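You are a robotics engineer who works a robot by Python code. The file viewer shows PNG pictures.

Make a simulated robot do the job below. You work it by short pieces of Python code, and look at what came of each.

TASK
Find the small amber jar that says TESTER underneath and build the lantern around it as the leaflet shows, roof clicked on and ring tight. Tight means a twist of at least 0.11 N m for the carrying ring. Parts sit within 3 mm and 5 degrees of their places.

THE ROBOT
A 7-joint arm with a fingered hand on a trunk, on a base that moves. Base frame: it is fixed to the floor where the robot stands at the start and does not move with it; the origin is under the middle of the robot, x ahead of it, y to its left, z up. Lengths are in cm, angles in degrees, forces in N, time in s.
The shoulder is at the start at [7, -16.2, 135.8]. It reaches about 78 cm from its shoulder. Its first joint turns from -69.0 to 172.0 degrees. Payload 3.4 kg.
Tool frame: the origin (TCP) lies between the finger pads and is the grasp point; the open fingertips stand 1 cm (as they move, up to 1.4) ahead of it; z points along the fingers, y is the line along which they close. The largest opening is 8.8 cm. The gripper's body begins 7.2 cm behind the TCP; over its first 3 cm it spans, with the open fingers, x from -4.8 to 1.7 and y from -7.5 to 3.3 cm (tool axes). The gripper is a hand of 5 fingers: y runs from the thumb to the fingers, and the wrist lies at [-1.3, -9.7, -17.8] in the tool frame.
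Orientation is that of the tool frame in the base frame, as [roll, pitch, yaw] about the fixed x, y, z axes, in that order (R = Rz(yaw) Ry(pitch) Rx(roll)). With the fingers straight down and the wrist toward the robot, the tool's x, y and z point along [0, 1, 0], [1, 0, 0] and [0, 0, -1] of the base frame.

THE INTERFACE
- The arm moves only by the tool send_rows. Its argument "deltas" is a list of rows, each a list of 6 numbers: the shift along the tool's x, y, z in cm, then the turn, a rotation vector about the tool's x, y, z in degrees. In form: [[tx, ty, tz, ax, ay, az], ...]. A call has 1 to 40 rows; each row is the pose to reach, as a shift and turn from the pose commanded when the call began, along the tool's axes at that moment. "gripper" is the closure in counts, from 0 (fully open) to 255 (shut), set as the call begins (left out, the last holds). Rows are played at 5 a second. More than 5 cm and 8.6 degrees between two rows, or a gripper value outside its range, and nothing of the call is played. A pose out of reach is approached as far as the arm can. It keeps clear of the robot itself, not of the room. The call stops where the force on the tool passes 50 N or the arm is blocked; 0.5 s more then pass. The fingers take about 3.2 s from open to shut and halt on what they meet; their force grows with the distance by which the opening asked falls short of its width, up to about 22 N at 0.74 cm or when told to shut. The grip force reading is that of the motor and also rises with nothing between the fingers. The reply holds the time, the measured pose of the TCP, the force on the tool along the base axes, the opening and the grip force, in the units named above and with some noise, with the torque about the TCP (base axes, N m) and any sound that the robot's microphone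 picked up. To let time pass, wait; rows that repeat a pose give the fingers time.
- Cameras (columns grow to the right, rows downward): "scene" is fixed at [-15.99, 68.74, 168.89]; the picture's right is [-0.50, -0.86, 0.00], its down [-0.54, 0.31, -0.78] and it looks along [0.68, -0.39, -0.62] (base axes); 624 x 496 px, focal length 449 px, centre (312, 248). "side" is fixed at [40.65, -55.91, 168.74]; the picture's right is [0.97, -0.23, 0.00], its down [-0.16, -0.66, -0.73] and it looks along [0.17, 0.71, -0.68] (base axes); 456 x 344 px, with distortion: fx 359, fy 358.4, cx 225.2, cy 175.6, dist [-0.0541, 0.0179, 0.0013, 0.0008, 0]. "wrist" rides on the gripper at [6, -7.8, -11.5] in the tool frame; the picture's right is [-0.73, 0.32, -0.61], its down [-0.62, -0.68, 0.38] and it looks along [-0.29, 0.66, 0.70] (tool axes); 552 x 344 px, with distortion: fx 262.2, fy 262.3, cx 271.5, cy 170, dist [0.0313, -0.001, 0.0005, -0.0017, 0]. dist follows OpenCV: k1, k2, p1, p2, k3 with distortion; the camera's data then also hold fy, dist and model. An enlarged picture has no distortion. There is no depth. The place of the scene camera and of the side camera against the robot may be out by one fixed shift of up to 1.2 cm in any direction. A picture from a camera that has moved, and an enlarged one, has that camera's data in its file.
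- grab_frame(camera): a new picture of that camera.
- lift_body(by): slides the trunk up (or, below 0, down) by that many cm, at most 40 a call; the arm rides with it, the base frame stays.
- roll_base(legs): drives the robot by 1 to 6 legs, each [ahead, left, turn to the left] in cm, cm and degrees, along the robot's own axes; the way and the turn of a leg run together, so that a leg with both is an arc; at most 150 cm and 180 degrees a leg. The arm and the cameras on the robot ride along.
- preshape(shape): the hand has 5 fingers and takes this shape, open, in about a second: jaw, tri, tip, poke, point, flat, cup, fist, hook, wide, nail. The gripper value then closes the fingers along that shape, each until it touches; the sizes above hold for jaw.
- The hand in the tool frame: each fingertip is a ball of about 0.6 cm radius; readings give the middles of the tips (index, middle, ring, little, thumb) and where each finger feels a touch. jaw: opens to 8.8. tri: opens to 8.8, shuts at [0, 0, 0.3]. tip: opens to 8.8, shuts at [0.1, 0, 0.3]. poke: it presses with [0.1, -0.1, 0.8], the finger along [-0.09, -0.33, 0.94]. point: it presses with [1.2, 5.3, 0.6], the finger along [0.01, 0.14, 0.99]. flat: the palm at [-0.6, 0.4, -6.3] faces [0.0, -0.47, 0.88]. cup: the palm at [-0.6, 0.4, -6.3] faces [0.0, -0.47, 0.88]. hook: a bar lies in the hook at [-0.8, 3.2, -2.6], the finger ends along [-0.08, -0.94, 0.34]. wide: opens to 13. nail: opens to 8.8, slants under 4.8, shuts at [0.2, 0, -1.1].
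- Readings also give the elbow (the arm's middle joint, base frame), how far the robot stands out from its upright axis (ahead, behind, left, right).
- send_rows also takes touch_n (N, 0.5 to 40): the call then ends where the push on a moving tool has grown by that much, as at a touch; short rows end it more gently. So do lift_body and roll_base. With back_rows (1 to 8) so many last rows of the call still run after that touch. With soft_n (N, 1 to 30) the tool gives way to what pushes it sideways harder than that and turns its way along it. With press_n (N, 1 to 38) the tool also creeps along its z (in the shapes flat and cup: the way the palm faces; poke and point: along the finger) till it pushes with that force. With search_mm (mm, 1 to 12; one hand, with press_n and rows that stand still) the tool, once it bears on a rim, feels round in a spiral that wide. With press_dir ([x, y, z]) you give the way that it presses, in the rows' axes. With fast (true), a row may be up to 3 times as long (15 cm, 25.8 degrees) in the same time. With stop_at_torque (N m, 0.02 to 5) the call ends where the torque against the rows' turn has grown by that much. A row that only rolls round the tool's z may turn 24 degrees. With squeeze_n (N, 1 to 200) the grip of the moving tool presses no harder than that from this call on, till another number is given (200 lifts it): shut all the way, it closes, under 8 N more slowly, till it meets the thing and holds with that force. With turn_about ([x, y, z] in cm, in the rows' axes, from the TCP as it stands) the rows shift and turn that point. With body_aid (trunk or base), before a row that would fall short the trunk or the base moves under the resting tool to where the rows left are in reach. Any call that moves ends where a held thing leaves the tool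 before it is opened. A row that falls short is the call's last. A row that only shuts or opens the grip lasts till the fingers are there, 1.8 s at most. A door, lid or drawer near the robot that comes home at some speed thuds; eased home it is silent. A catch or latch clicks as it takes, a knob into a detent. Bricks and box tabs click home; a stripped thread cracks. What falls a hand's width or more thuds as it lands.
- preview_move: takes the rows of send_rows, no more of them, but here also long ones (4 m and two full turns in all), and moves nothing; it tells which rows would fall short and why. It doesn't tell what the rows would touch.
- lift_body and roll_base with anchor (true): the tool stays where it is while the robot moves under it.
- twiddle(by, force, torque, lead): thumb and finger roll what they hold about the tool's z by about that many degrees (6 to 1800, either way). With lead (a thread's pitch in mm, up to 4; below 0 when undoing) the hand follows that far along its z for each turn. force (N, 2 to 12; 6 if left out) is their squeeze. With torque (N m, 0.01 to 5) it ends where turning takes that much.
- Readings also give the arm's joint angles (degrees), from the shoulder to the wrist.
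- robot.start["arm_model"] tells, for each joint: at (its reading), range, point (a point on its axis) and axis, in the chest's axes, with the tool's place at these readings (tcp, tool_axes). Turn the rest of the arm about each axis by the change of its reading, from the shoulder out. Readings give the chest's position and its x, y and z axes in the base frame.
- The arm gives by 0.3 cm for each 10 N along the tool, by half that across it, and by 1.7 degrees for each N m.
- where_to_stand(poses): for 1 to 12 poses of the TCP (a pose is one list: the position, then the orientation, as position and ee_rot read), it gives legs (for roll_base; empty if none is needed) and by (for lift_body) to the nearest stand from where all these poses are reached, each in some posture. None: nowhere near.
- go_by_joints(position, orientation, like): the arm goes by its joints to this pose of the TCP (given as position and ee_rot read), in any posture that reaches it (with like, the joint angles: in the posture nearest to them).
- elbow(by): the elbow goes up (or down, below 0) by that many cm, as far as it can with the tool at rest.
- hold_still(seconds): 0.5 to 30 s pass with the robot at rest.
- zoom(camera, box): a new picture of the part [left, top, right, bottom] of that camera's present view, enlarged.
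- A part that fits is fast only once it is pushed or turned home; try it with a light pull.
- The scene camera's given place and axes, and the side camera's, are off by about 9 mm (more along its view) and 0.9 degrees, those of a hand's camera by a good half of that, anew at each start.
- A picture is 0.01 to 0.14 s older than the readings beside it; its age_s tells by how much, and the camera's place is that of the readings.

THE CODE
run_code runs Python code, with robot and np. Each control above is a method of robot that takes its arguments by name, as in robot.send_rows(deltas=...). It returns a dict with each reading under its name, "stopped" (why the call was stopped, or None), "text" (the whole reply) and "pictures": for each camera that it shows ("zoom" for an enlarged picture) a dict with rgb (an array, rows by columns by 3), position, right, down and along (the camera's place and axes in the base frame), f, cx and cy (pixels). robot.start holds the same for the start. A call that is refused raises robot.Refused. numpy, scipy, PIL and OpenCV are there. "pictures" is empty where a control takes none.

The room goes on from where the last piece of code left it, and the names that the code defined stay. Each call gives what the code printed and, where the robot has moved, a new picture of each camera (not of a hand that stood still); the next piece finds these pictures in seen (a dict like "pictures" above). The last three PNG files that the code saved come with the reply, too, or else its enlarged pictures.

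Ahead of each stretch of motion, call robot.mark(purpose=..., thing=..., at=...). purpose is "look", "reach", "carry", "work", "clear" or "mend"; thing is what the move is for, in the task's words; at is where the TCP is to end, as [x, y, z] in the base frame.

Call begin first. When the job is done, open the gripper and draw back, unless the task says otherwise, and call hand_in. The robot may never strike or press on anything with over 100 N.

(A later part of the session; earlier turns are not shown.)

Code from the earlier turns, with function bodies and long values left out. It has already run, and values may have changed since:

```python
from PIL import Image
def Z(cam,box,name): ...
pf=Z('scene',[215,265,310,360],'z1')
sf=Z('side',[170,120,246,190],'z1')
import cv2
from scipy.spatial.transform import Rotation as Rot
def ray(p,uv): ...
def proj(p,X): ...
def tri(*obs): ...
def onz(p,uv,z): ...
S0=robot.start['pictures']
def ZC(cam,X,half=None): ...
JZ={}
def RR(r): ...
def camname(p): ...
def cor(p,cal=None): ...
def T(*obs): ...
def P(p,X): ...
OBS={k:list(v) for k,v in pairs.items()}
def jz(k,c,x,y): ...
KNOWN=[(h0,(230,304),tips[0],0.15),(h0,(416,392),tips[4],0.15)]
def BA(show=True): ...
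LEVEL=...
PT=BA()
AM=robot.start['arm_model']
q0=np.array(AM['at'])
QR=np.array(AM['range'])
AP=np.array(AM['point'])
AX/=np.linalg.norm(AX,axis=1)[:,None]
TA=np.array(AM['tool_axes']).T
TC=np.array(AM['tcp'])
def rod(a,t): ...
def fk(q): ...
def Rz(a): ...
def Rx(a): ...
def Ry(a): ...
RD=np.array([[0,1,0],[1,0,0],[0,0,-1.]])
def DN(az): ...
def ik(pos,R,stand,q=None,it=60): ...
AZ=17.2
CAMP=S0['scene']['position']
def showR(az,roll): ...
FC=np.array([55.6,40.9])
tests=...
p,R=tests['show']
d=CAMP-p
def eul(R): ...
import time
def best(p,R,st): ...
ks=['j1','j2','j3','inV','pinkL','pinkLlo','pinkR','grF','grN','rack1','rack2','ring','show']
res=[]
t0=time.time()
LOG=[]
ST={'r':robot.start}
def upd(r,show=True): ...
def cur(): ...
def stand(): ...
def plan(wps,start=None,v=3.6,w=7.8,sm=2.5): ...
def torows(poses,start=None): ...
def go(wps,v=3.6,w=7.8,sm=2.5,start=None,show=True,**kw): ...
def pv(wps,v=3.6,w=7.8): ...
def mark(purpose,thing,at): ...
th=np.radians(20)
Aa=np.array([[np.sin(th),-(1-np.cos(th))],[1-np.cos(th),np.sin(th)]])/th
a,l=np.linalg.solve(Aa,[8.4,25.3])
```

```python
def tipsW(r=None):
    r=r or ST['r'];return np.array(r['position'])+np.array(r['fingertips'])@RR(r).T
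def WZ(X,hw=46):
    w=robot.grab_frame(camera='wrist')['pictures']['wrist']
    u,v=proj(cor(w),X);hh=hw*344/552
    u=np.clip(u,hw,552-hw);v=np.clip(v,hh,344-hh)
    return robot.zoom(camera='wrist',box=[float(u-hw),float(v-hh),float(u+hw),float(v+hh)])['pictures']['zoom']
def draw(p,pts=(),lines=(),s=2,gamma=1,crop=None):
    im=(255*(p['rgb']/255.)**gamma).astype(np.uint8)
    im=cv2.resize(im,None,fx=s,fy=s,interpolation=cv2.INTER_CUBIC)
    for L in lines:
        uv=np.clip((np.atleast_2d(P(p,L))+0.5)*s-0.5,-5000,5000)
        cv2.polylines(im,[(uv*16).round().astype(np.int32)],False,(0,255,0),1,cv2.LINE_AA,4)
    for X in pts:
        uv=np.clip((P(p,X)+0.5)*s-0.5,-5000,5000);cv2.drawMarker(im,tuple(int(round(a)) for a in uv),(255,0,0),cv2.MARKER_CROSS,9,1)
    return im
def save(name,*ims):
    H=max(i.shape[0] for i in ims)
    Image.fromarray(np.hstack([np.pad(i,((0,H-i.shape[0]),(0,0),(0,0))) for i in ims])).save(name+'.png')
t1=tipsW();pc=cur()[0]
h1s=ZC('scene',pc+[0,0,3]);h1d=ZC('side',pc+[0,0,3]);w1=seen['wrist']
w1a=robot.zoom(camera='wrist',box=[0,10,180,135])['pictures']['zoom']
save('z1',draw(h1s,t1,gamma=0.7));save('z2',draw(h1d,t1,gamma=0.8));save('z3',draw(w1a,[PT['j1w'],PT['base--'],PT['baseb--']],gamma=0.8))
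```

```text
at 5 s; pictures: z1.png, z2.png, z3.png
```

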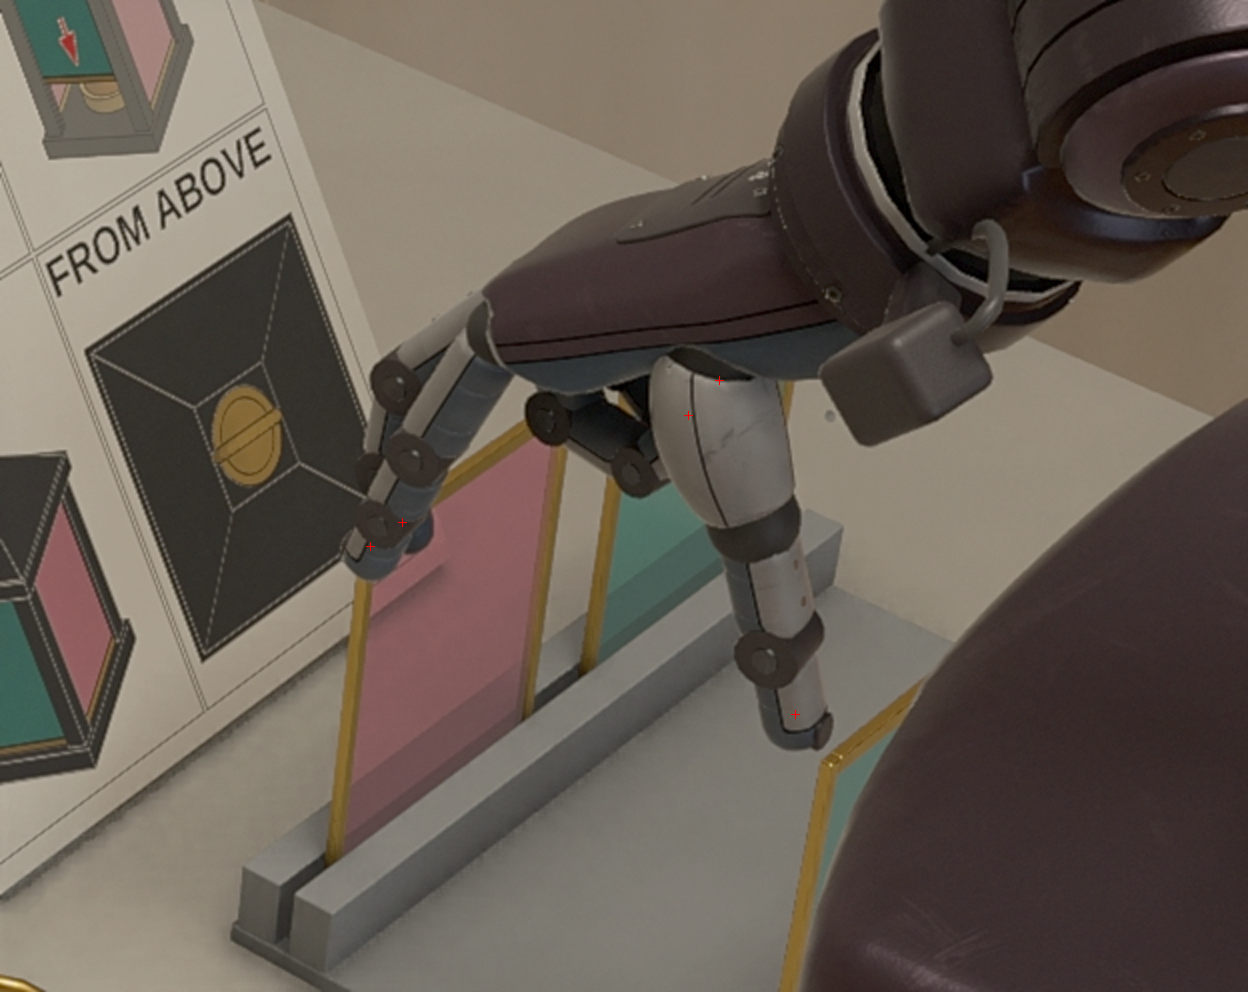

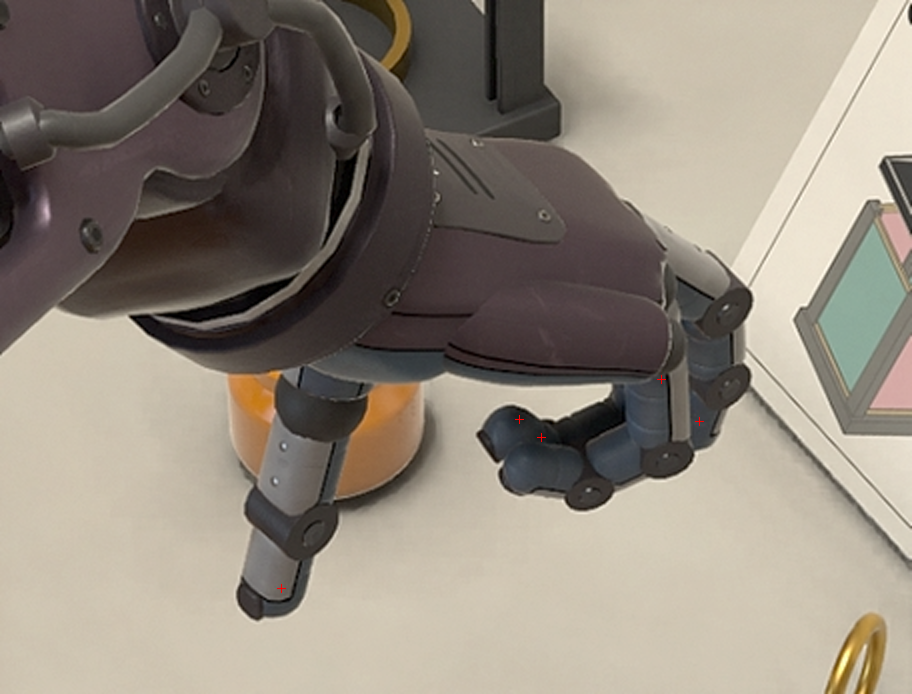

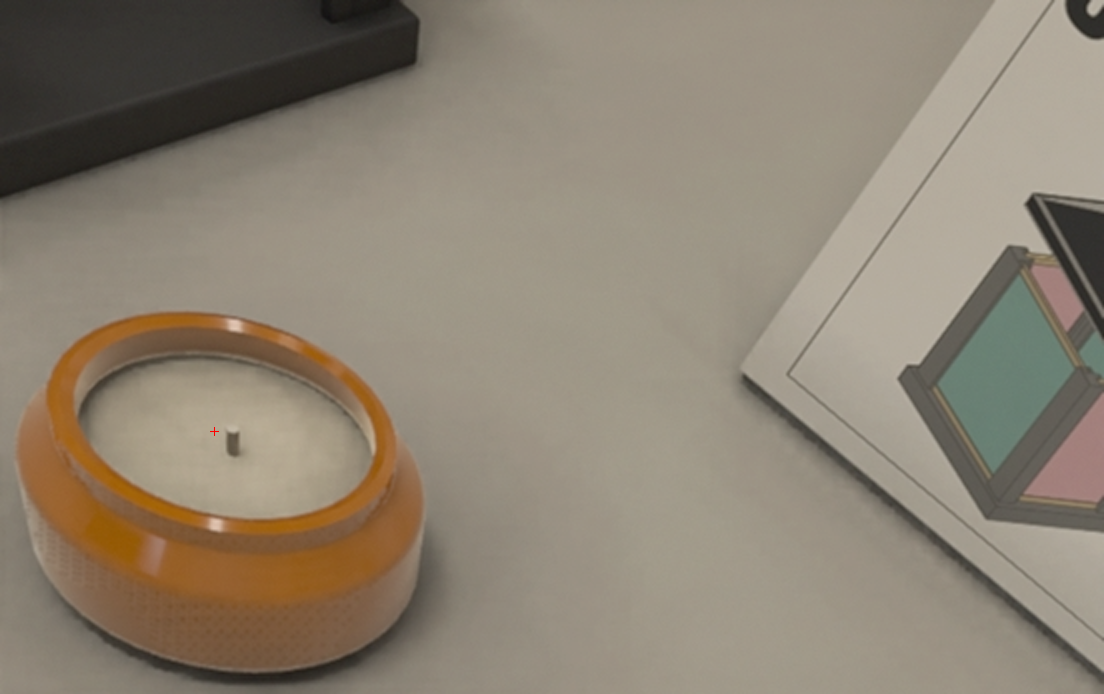

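```python
def U(x,y,s=2): return ((x+0.5)/s-0.5,(y+0.5)/s-0.5)
KNOWN+=[(h1s,U(793,720),t1[4],0.12),(h1s,U(371,555),t1[0],0.12),(h1s,U(410,528),t1[1],0.12),(h1d,U(278,590),t1[4],0.12),(h1d,U(512,429),t1[2],0.2)]
OBS['j1w'].append((w1a,U(232,428)))
OBS['base+-']=[(sf,(326,250)),(w1a,U(420,17))]
OBS['leafc']=[(pf,(464.5,102)),(w1a,U(788,374))]
LEVEL.append(['base+-','base--','base-+'])
PT=BA()
def circ(c,r,R=np.eye(3),n=60):
    a=np.linspace(0,2*np.pi,n+1);return np.array(c)+(np.c_[r*np.cos(a),r*np.sin(a),0*a])@R.T
ZT=(PT['baseb--'][2]+PT['baseb-+'][2])/2;print(ZT)
JP=[(0.1,2.7),(3.1,2.7),(4.1,2.25),(4.7,2.25)]
def jarlines(b,R=np.eye(3)): return [circ(np.array(b)+R[:,2]*h,r,R) for h,r in JP]
b=[*PT['j1w'][:2],ZT]
save('z1',draw(JZ['j1','scene'],lines=jarlines(b),s=3)[450:1050,640:1240],draw(JZ['j1','side'],lines=jarlines(b),s=3)[250:850,400:1000])
save('z2',draw(w1a,lines=jarlines(b)))
FCt=np.mean([PT[k] for k in LEVEL[0]],0);print(FCt)
for a,b_ in [('post--','post+-'),('post-+','post++'),('post--','post-+'),('post+-','post++'),('base--','base+-'),('base--','base-+')]:
    d=PT[b_]-PT[a];print(np.linalg.norm(d),np.degrees(np.arctan2(d[1],d[0])))
```

```text
{'scene': array([ 0.17, -0.32,  0.22, -0.16,  0.18, -0.39]), 'side': array([-0.48, -0.34, -0.23,  0.36, -0.02,  0.07]), 'wrist': array([ 0.38, -0.35, -0.07,  0.01,  0.16,  0.46])} rms 0.4401889452589464
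post++ [59.01 46.65 95.54] 0.03
post+- [61.63 37.8  95.53] 0.04
post-- [52.81 35.02 95.53] 0.02
post-+ [50.15 43.94 95.51] 0.02
base-+ [48.85 44.61 83.54] 0.04
base-- [52.13 33.92 83.54] 0.08
baseb-+ [48.89 44.63 82.22] 0.04
baseb-- [52.13 33.91 82.26] 0.02
stud [66.72 75.75 89.3 ] 0.01
roof-- [65.59 67.81 83.27] 0.0
roof-+ [58.7  76.82 83.26] 0.0
roof+- [74.75 74.66 83.25] 0.01
pinkfarL [66.67  0.45 94.55] 0.02
grfarL [ 70.04 -10.21  94.54] 0.09
grfarR [ 72.49 -18.03  94.55] 0.06
grnearL [54.43 -3.52 94.55] 0.03
grnearR [ 56.75 -11.39  94.56] 0.06
pinknearL [ 57.62 -14.1   94.55] 0.04
pinknearR [ 60.01 -21.88  94.55] 0.03
tabc [ 53.38 -42.58  81.09] 0.09
j1w [53.61 26.25 86.45] 0.01
j2w [39.46 46.53 86.45] 0.02
j3w [53.23 59.83 86.45] 0.01
j4w [78.14 50.03 86.45] 0.04
base+- [62.91 37.19 83.54] 0.01
leafc [65.42 27.16 83.21] 0.02
82.2370167975275
[55.9  40.85 95.53]
9.245883984242676 17.523589127887078
9.260561368423597 17.01309472643145
9.307353911054442 106.6267525323382
9.225082738351334 106.53012132123314
11.26704787024202 16.85371503571965
11.18196984677594 107.05982236880487
at 5 s; pictures: z1.png, z2.png
```

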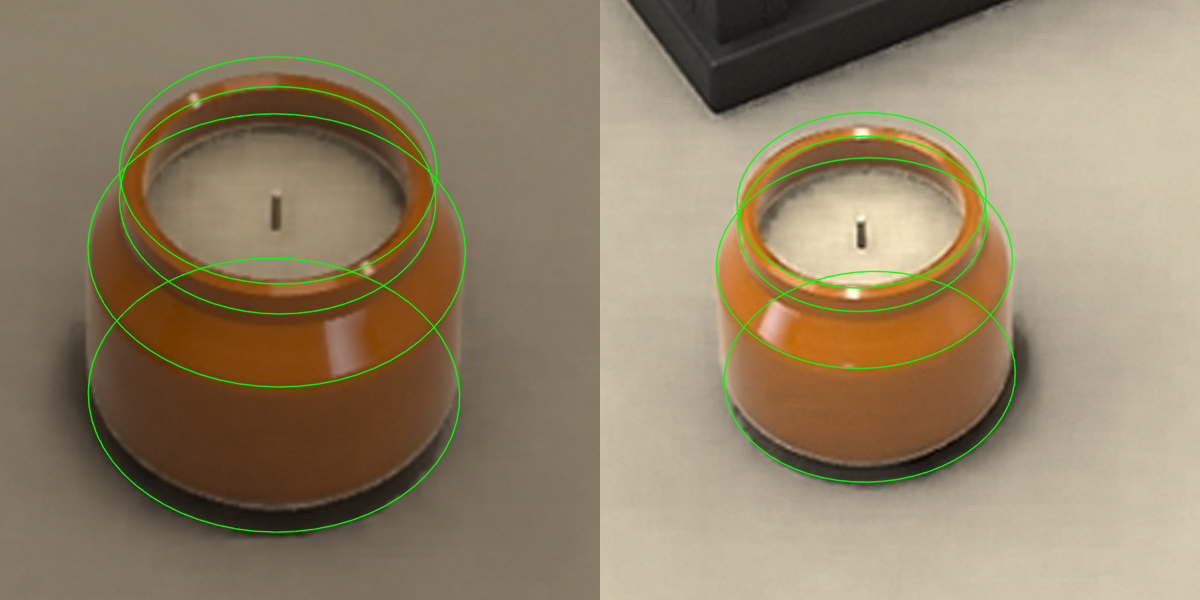

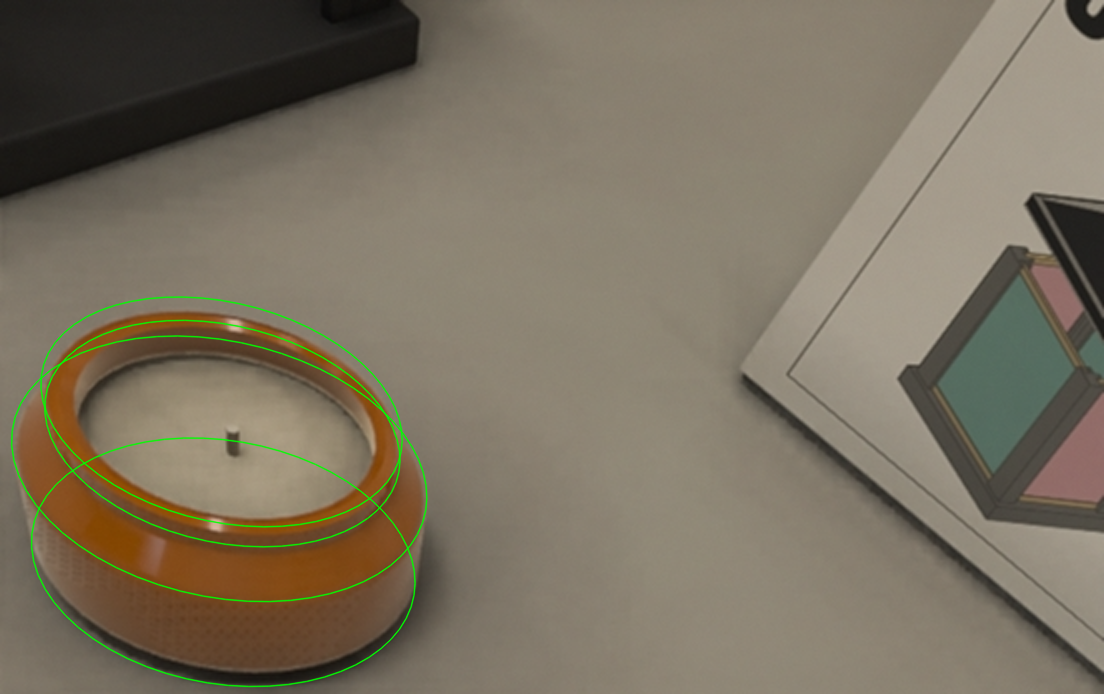

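```python
AZ=17.0
JP=[(0.55,2.7),(3.05,2.7),(4.45,2.2)]
TILT=Ry(-7)
def jargrasp(k,az):
    R=DN(az)@TILT
    return np.array([*PT[k][:2],ZT+2.3])-R@[0.02,0,0.7],R
g1,Rg1=jargrasp('j1w',AZ+30)
shp,shR=np.array([49,30,107.]),showR(AZ+40,75)
for p,R in[(g1,Rg1),(shp,shR)]: print(ik(p,R,stand(),ST['r']['joint angles']))
wps=[(g1+[0,-2,12],Rg1),(g1+[0,0,6.5],Rg1)]
pv(wps+[(g1,Rg1),(g1+[0,0,8],Rg1),(shp,shR)])
mark('reach','small amber jar',g1)
go(wps,gripper=0);print(ST['cmd'][0],eul(ST['cmd'][1]))
w2=WZ(PT['j1w'],110)
save('z1',draw(w2,[PT['j1w'],*tipsW()],jarlines([*PT['j1w'][:2],ZT])))
```

```text
(array([ 38.95,  52.92, -76.9 , 113.84,  18.27, -52.38,  47.44]), np.float64(1.9971927538238274e-14), np.float64(28.62051368843145), array([ 40.67,  -4.58, 110.92]))
(array([ 25.9 ,  48.98, -29.53,  98.45, 127.78, -65.83,   4.79]), np.float64(2.174730284566676e-14), np.float64(15.169837608714886), array([ 38.54,  -4.74, 108.62]))
25 rows: every row is in reach
fingertips at the last pose, as now bent (base frame): [[51.4, 34.4, 107.6], [51.7, 34.3, 106.2], [52.7, 27.0, 106.0], [53.1, 26.6, 105.1], [46.3, 26.0, 106.9]]
t: 7.6
position: [53.54, 26.19, 91.55]
ee_rot: [-179.9, 7.1, 137.1]
ft_force: [0.7, -0.4, -0.7]
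ft_torque: [0.01, -0.02, -0.03]
opening: 8.63
finger_force: 0.0
shape: tri
fingertips: [[0.73, 4.93, 0.16], [-0.65, 5.0, 0.31], [-2.17, -0.5, -4.64], [-3.06, -0.68, -5.22], [-0.01, -5.1, 0.12]]
joint angles: [56.3, 57.2, -88.7, 123.3, 25.3, -57.5, 53.1]
elbow: [43.38, -5.43, 116.03]
joints allow a turn about the tool's z of: [30.0, -220.0]
chest position: [8.08, 24.92, 126.81]
--
[53.56 26.29 91.73] [180.0, 6.999999999999997, 136.99999999999997]
at 8 s; pictures: scene, wrist, side, z1.png
```

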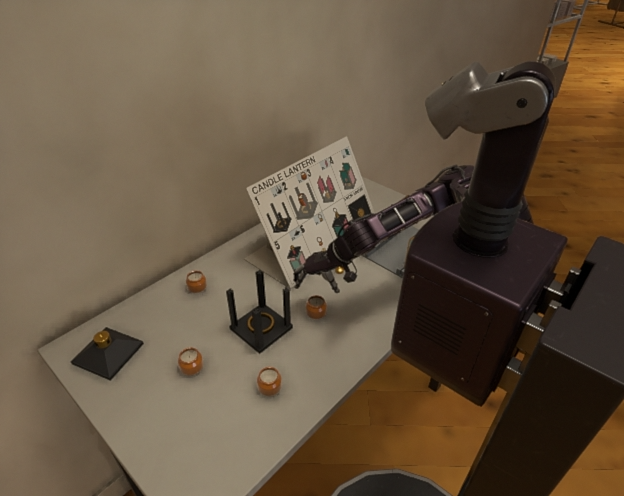

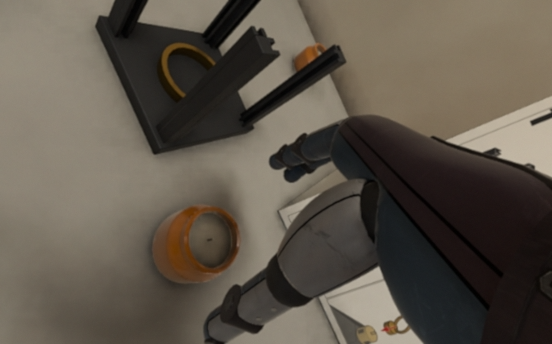

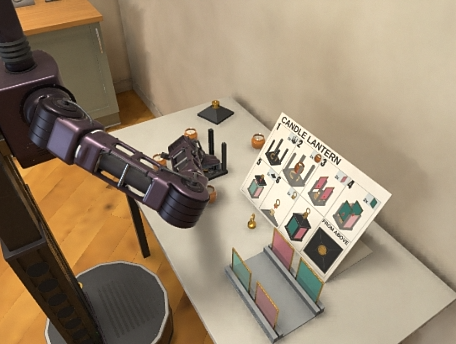

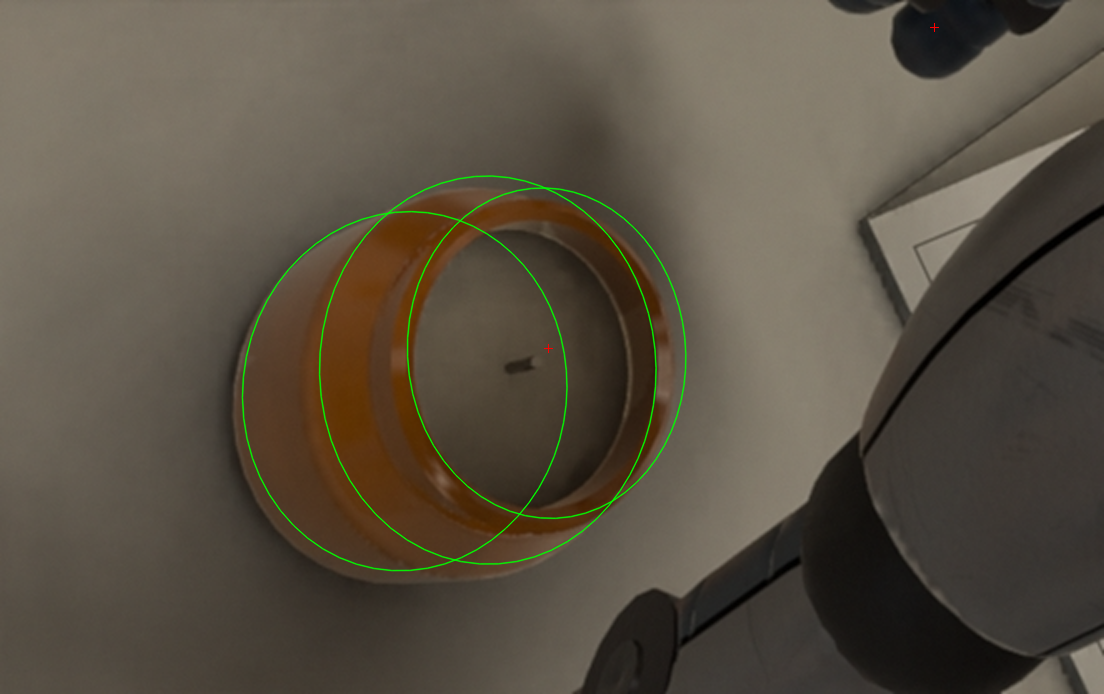

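```python
w2a=robot.zoom(camera='wrist',box=[80,0,360,175])['pictures']['zoom']
w2b=robot.zoom(camera='wrist',box=[235,10,355,85])['pictures']['zoom']
w2c=robot.zoom(camera='wrist',box=[240,120,360,195])['pictures']['zoom']
t2=tipsW()
save('z1',draw(w2a,[PT[k] for k in PT if k.startswith(('post','base'))],gamma=0.6))
save('z2',draw(w2b,[PT[k] for k in PT if k.startswith(('post'))],gamma=0.5))
save('z3',draw(w2c,t2,gamma=0.6))
```

```text
at 8 s; pictures: z1.png, z2.png, z3.png
```

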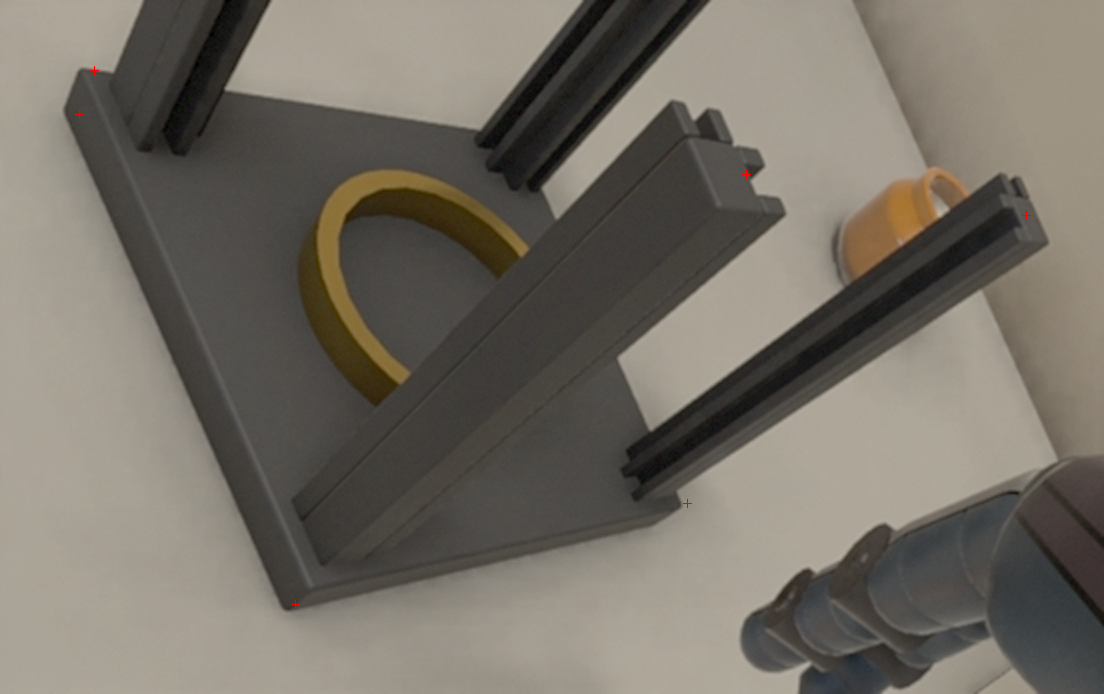

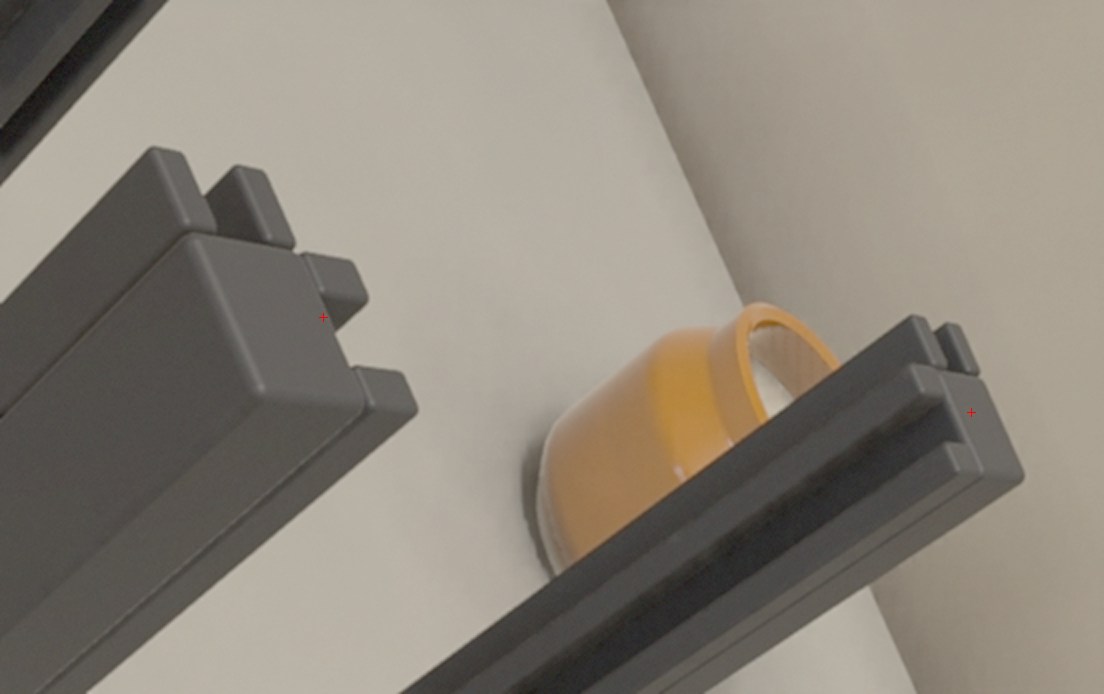

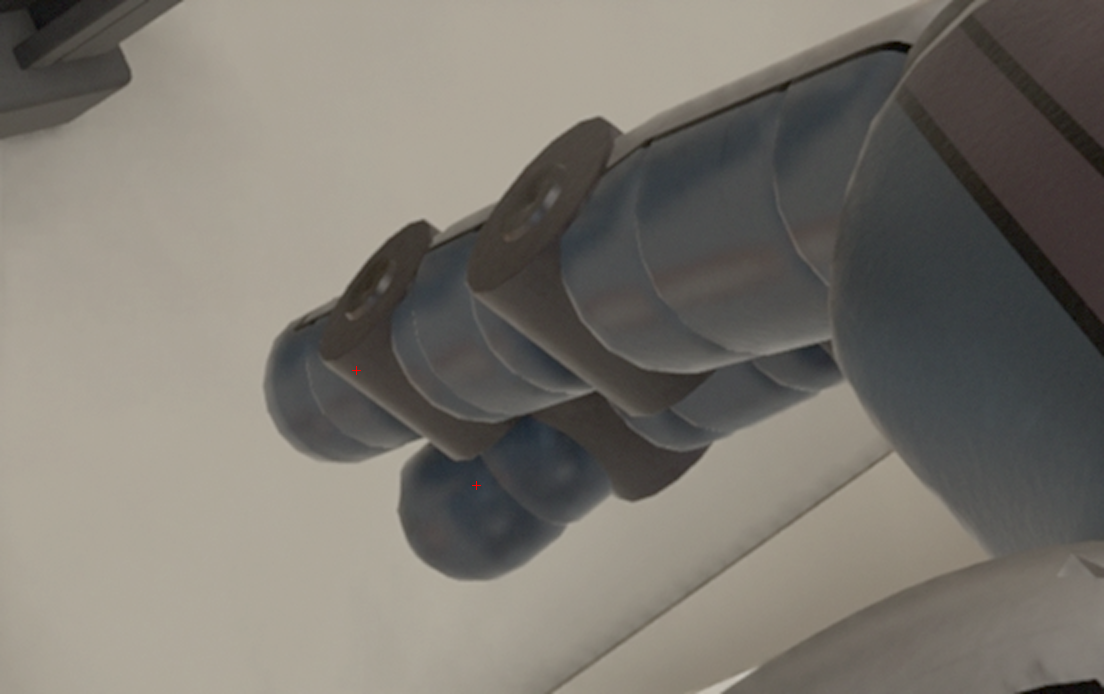

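```python
KNOWN+=[(w2c,U(338,386),t2[0],0.06),(w2c,U(471,507),t2[1],0.06)]
for k,uv in [('base-+',(84,71)),('baseb-+',(65,112)),('baseb--',(287,610)),('base--',(308,588)),('base+-',(681,504))]: OBS[k].append((w2a,U(*uv)))
OBS['j1w'].append((w2,U(538,362)));OBS['leafc'].append((w2,U(914,247)))
PT=BA();ZT=(PT['baseb--'][2]+PT['baseb-+'][2])/2
g1,Rg1=jargrasp('j1w',AZ+30);print(g1,ZT)
mark('reach','small amber jar',g1)
go([(g1,Rg1)],v=2,sm=2,start=ST['cmd'])
def grip(c,n=1,**kw): 
    return upd(robot.send_rows(deltas=[[0]*6]*n,gripper=c,**kw))
grip(255,squeeze_n=12)
w3=WZ(g1,130);s3=ZC('scene',g1+[0,0,2])
save('z1',draw(w3,[PT['j1w'],*tipsW()],jarlines([*PT['j1w'][:2],ZT]),gamma=.7));save('z2',draw(s3,tipsW(),gamma=.7))
```

```text
{'scene': array([ 0.37, -0.27,  0.22, -0.15,  0.09, -0.44]), 'side': array([-0.4 , -0.33, -0.2 ,  0.36, -0.08,  0.  ]), 'wrist': array([ 0.56, -0.48,  0.07, -0.02, -0.08,  0.22])} rms 0.48994167838288755
post++ [58.93 46.63 95.53] 0.03
post+- [61.57 37.8  95.52] 0.04
post-- [52.76 35.   95.51] 0.01
post-+ [50.08 43.91 95.5 ] 0.02
base-+ [48.77 44.58 83.52] 0.04
base-- [52.05 33.89 83.51] 0.12
baseb-+ [48.78 44.61 82.24] 0.05
baseb-- [52.08 33.88 82.25] 0.02
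stud [66.6  75.75 89.29] 0.01
roof-- [65.48 67.81 83.26] 0.0
roof-+ [58.57 76.8  83.24] 0.0
roof+- [74.63 74.67 83.24] 0.01
pinkfarL [66.67  0.46 94.55] 0.02
grfarL [ 70.05 -10.19  94.54] 0.09
grfarR [ 72.49 -17.98  94.55] 0.09
grnearL [54.43 -3.52 94.54] 0.03
grnearR [ 56.76 -11.38  94.55] 0.06
pinknearL [ 57.64 -14.09  94.55] 0.04
pinknearR [ 60.04 -21.86  94.54] 0.02
tabc [ 53.45 -42.54  81.13] 0.11
j1w [53.6  26.22 86.44] 0.07
j2w [39.38 46.48 86.44] 0.02
j3w [53.13 59.8  86.44] 0.01
j4w [78.06 50.05 86.44] 0.04
base+- [62.87 37.21 83.51] 0.08
leafc [65.41 27.15 83.22] 0.06
[53.56 26.26 85.24] 82.24075258828816
t: 9.1
position: [53.63, 26.12, 85.08]
ee_rot: [-179.8, 7.1, 137.1]
ft_force: [-0.3, -0.4, -0.4]
ft_torque: [0.01, 0.01, -0.02]
opening: 8.63
finger_force: 0.0
shape: tri
fingertips: [[0.73, 4.93, 0.16], [-0.65, 5.0, 0.31], [-2.17, -0.5, -4.64], [-3.06, -0.68, -5.22], [-0.01, -5.1, 0.12]]
joint angles: [48.3, 53.1, -89.3, 113.5, 16.6, -50.6, 55.2]
elbow: [42.49, -4.25, 113.02]
joints allow a turn about the tool's z of: [30.0, -40.0]
chest position: [8.08, 24.93, 126.81]
--
t: 11.4
position: [53.62, 26.09, 85.04]
ee_rot: [-179.8, 7.1, 137.1]
ft_force: [-0.2, -0.3, 0.1]
mean force: [0.06, 0.06, -0.02]
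ft_torque: [0.03, 0.02, 0.01]
opening: 4.6
finger_force: 12.0
shape: tri
fingertips: [[0.67, 2.98, 0.36], [-0.81, 3.05, 0.28], [-2.13, -0.62, -5.01], [-3.0, -0.61, -5.51], [0.01, -2.95, 0.24]]
touch: [[0.69, 2.63, 0.25], [-0.54, 2.6, 0.28], -, -, [0.13, -2.67, 0.23]]
joint angles: [48.3, 53.2, -89.3, 113.5, 16.4, -50.6, 55.3]
elbow: [42.49, -4.25, 113.02]
joints allow a turn about the tool's z of: [30.0, -40.0]
chest position: [8.08, 24.93, 126.8]
--
at 11 s; pictures: scene, wrist, side, z1.png, z2.png
```

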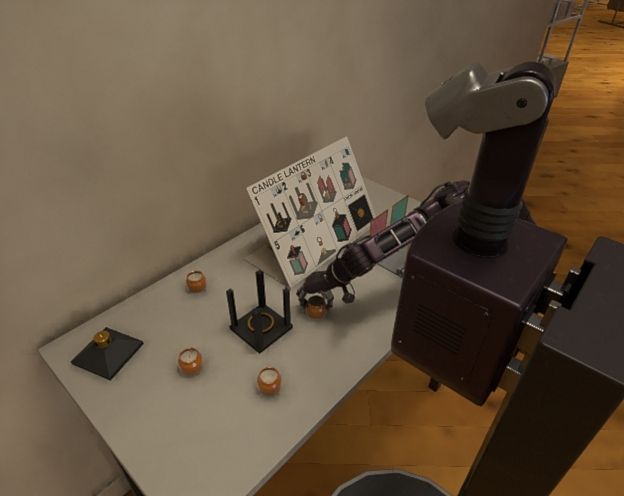

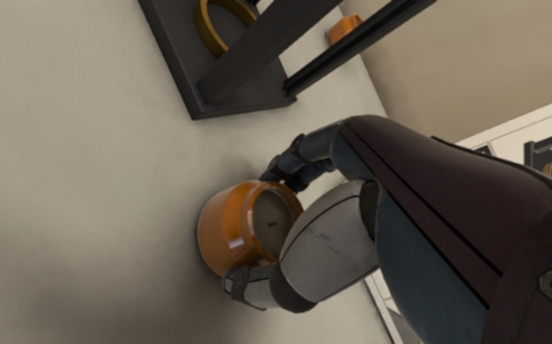

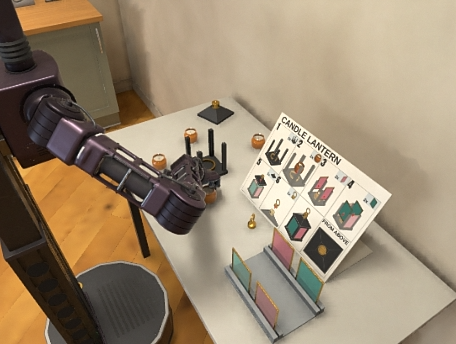

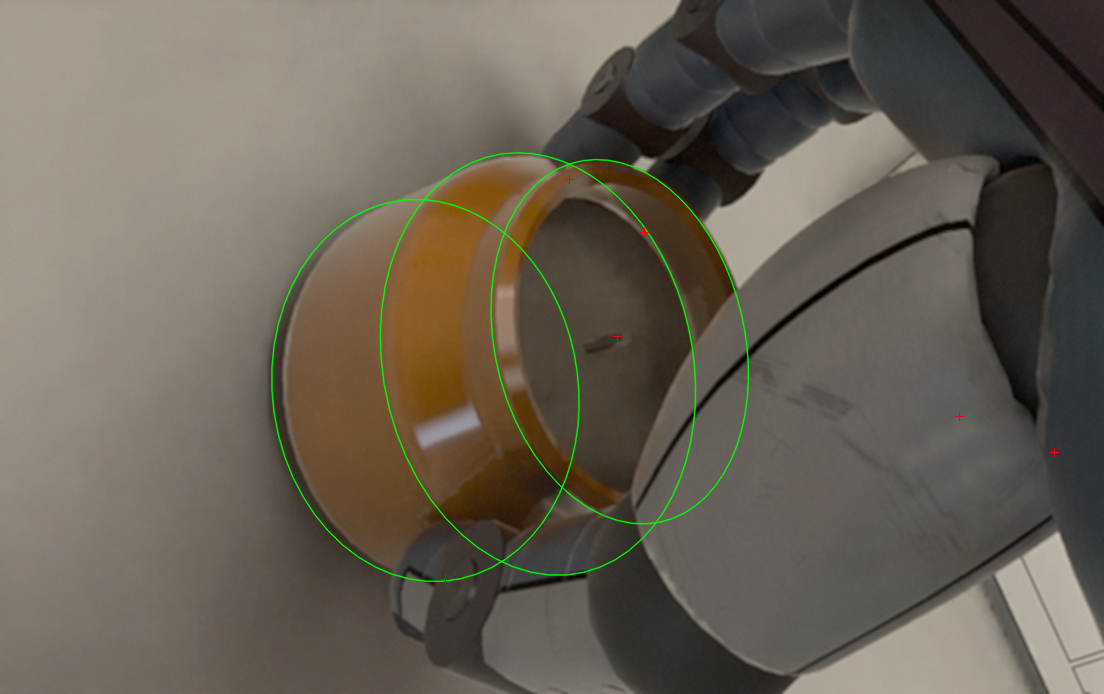

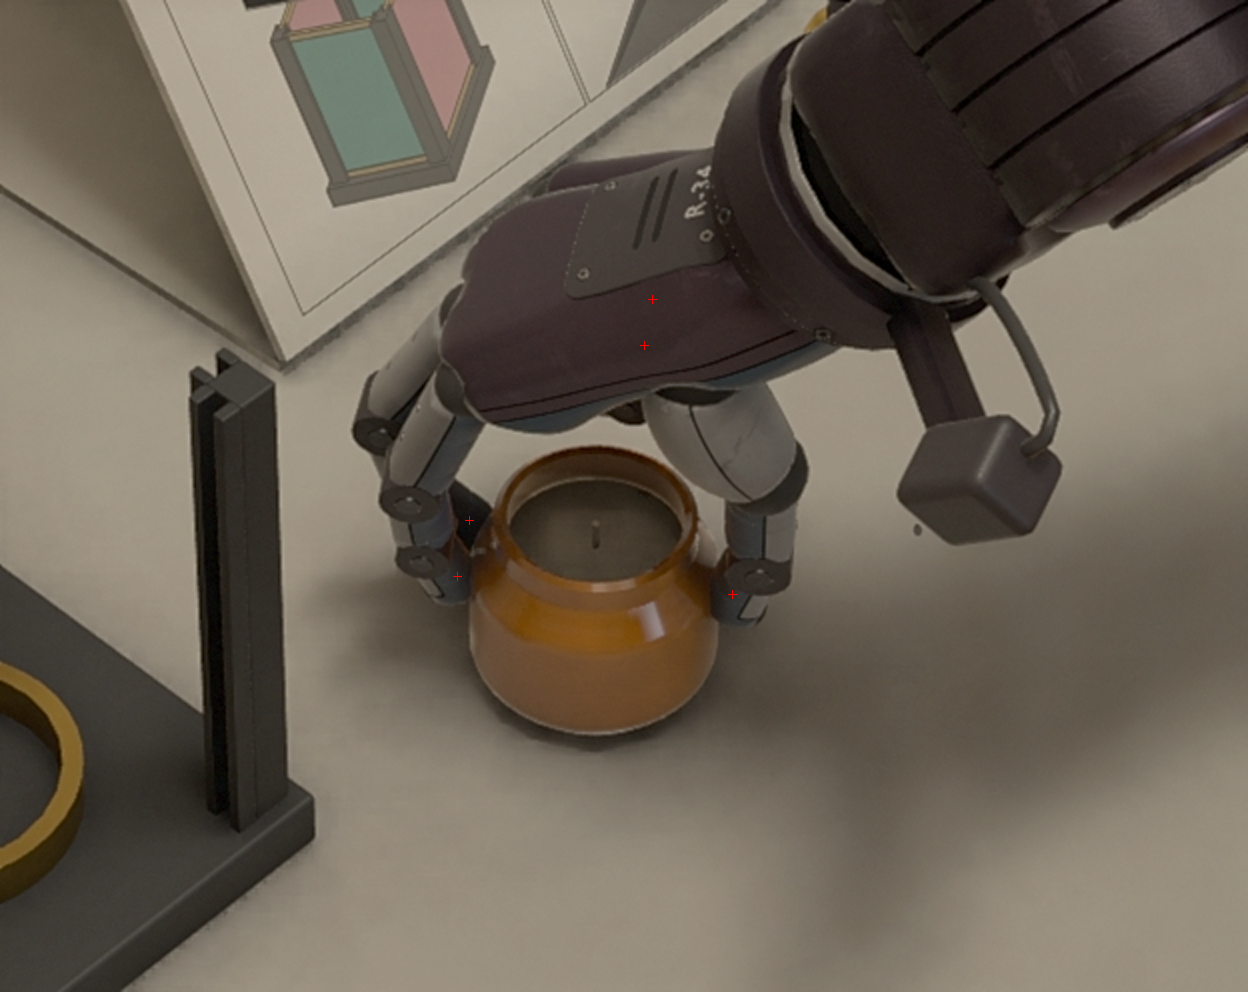

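```python
G1=cur()
mark('look','small amber jar underside',shp)
go([(G1[0]+[0,-0.3,9],None,3),(G1[0]+[-1.5,0,16],showR(AZ+35,25)),(shp,shR)])
def label():
    p,R=cur();s=ZC('scene',p+R[:,2]*2.8);h,w=s['rgb'].shape[:2]
    save('z1',draw(s,s=4,gamma=0.75)[2*h-450:2*h+450,2*w-450:2*w+450])
label()
```

```text
t: 15.2
position: [49.21, 30.13, 107.17]
ee_rot: [-179.9, -75.2, 146.7]
ft_force: [-0.5, -0.2, -1.4]
ft_torque: [-0.03, 0.0, 0.0]
opening: 4.62
finger_force: 12.0
shape: tri
fingertips: [[0.75, 2.94, 0.33], [-0.81, 3.05, 0.28], [-2.06, -0.41, -5.45], [-2.98, -0.5, -5.93], [0.01, -2.95, 0.24]]
touch: [[0.68, 2.61, 0.31], [-0.64, 2.56, 0.29], -, -, [0.09, -2.62, 0.26]]
joint angles: [46.7, 59.8, -63.3, 98.6, 149.5, -52.6, -10.8]
elbow: [41.75, -6.88, 115.44]
joints allow a turn about the tool's z of: [120.0, -40.0]
chest position: [8.11, 24.91, 126.8]
--
at 15 s; pictures: scene, wrist, side, z1.png
```

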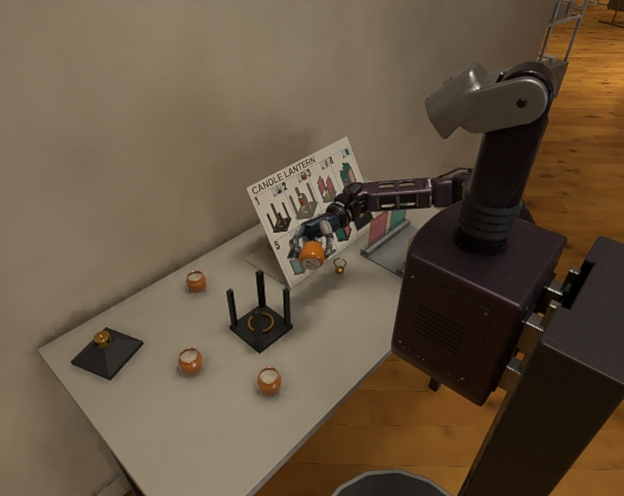

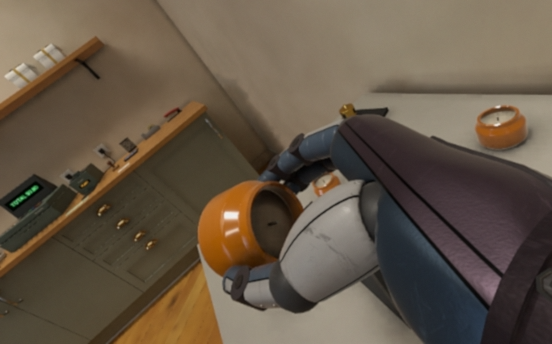

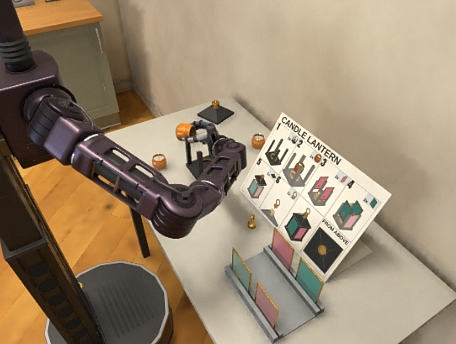

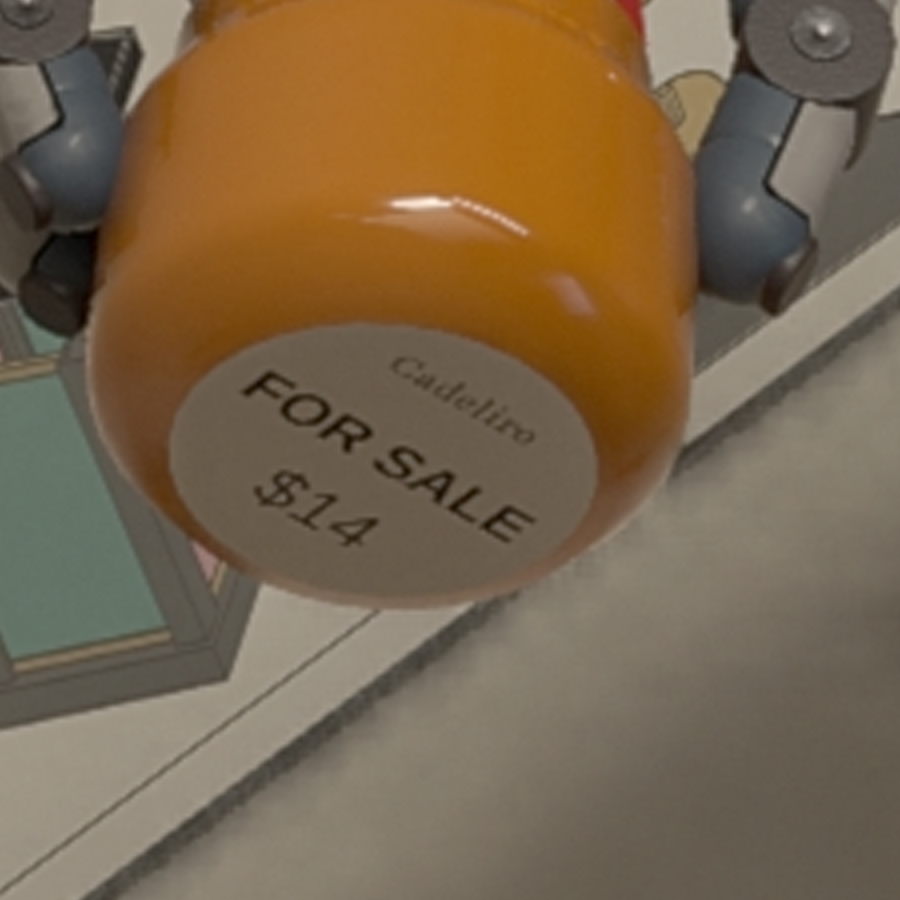

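```python
mark('carry','small amber jar (for sale) back to its place',G1[0])
go([(G1[0]+[-1.5,0,16],showR(AZ+35,25)),(G1[0]+[0,-0.3,9],G1[1]),(G1[0]+[0,0,1.5],None,3),(G1[0]+[0,0,0.0],None,0.6)],start=ST['cmd'])
```

```text
t: 19.3
position: [53.65, 26.32, 85.15]
ee_rot: [-179.9, 7.0, 136.8]
ft_force: [0.4, 0.3, -0.5]
ft_torque: [0.04, -0.02, 0.01]
opening: 4.6
finger_force: 12.3
shape: tri
fingertips: [[0.75, 2.94, 0.33], [-0.79, 2.95, 0.32], [-2.06, -0.41, -5.45], [-2.98, -0.5, -5.93], [0.01, -2.95, 0.24]]
touch: [[0.71, 2.6, 0.29], [-0.63, 2.63, 0.33], -, -, [0.18, -2.62, 0.23]]
joint angles: [45.3, 52.9, -85.2, 113.5, 17.2, -51.6, 52.7]
elbow: [42.05, -4.07, 112.31]
joints allow a turn about the tool's z of: [30.0, -40.0]
chest position: [8.1, 24.93, 126.81]
--
at 19 s; pictures: scene, wrist, side
```

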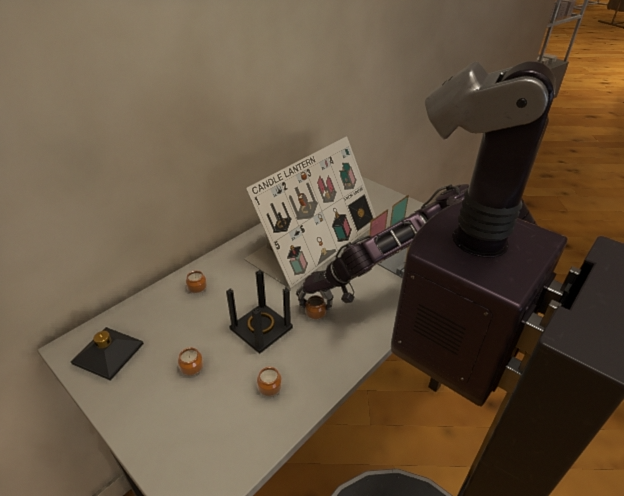

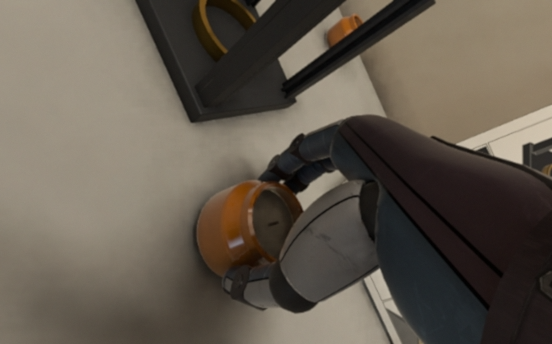

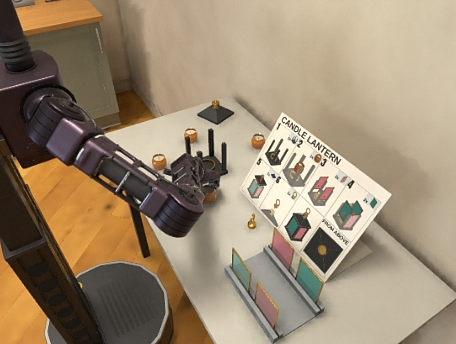

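```python
def go(wps,v=3.6,w=7.8,sm=2.5,start=None,show=True,dwell=0,tail=0,**kw):
    ps=plan(wps,start,v,w,sm);rows=[[0.]*6]*dwell+torows(ps+[ps[-1]]*tail,start)
    r=robot.send_rows(deltas=rows,**kw)
    ST['cmd']=ps[-1] if not r['stopped'] else None
    return upd(r,show)
g2,Rg2=jargrasp('j2w',AZ+62);g2[2]=85.05
sh2=(np.array([41,45,104.]),showR(AZ+55,63))
wps=[(G1[0]+[0,0,7],G1[1],2.8),([47,29,99],DN(AZ+42)@TILT),(g2+[0,-3,12],Rg2),(g2+[0,0,5.5],Rg2),(g2,Rg2,1.8)]
pv(wps+[(g2+[0,0,8],Rg2),sh2])
for p,R in[(g2,Rg2),sh2]: print(ik(p,R,stand(),ST['r']['joint angles']))
mark('clear','small amber jar (for sale)',G1[0])
go([(G1[0]+[0,0,-0.1],G1[1])],sm=0.9,start=ST['cmd'],gripper=25,tail=2)
mark('reach','second small amber jar',g2)
go(wps,start=ST['cmd'],gripper=15)
w3=WZ(g2,130)
save('z1',draw(w3,[PT['j2w'],*tipsW()],jarlines([*PT['j2w'][:2],ZT]),gamma=.7));print(g2)
```

```text
29 rows: every row is in reach
fingertips at the last pose, as now bent (base frame): [[41.2, 48.0, 104.6], [41.8, 47.8, 103.1], [46.4, 42.8, 104.6], [47.2, 42.4, 104.0], [39.8, 42.2, 103.9]]
(array([ 43.04,  20.78, -87.71, 108.37,  18.9 , -60.49,  32.17]), np.float64(3.031993941947808e-14), np.float64(20.513506153287985), array([ 42.22,  11.61, 105.09]))
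(array([ 45.64,  31.67, -58.86,  99.5 , 110.71, -55.17,  10.86]), np.float64(2.804062981807921e-14), np.float64(25.830127725972226), array([ 44.46,   6.21, 108.65]))
t: 20.3
position: [53.56, 26.29, 85.0]
ee_rot: [-179.8, 7.0, 136.8]
ft_force: [1.0, -0.3, -0.2]
mean force: [-0.36, 0.04, 0.59]
ft_torque: [0.02, 0.05, 0.0]
opening: 8.04
finger_force: 0.1
shape: tri
fingertips: [[0.8, 4.62, 0.27], [-0.63, 4.66, 0.45], [-2.04, -0.64, -4.95], [-3.12, -0.66, -5.62], [-0.07, -4.81, 0.17]]
joint angles: [45.1, 52.8, -85.2, 113.3, 17.0, -51.5, 52.7]
elbow: [41.72, -4.22, 112.35]
joints allow a turn about the tool's z of: [30.0, -40.0]
chest position: [8.07, 24.93, 126.81]
--
t: 24.3
position: [39.42, 46.61, 85.28]
ee_rot: [-180.0, 7.0, 168.5]
ft_force: [0.4, 0.2, -0.1]
ft_torque: [0.01, 0.0, -0.02]
opening: 8.13
finger_force: 0.0
shape: tri
fingertips: [[0.8, 4.62, 0.27], [-0.69, 4.69, 0.39], [-2.04, -0.66, -4.63], [-3.08, -0.68, -5.22], [-0.07, -4.81, 0.17]]
joint angles: [52.2, 19.6, -98.0, 108.2, 19.4, -58.3, 42.9]
elbow: [44.86, 13.02, 108.14]
joints allow a turn about the tool's z of: [30.0, -40.0]
chest position: [8.06, 25.09, 126.78]
--
[39.32 46.49 85.05]
at 24 s; pictures: scene, wrist, side, z1.png
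```

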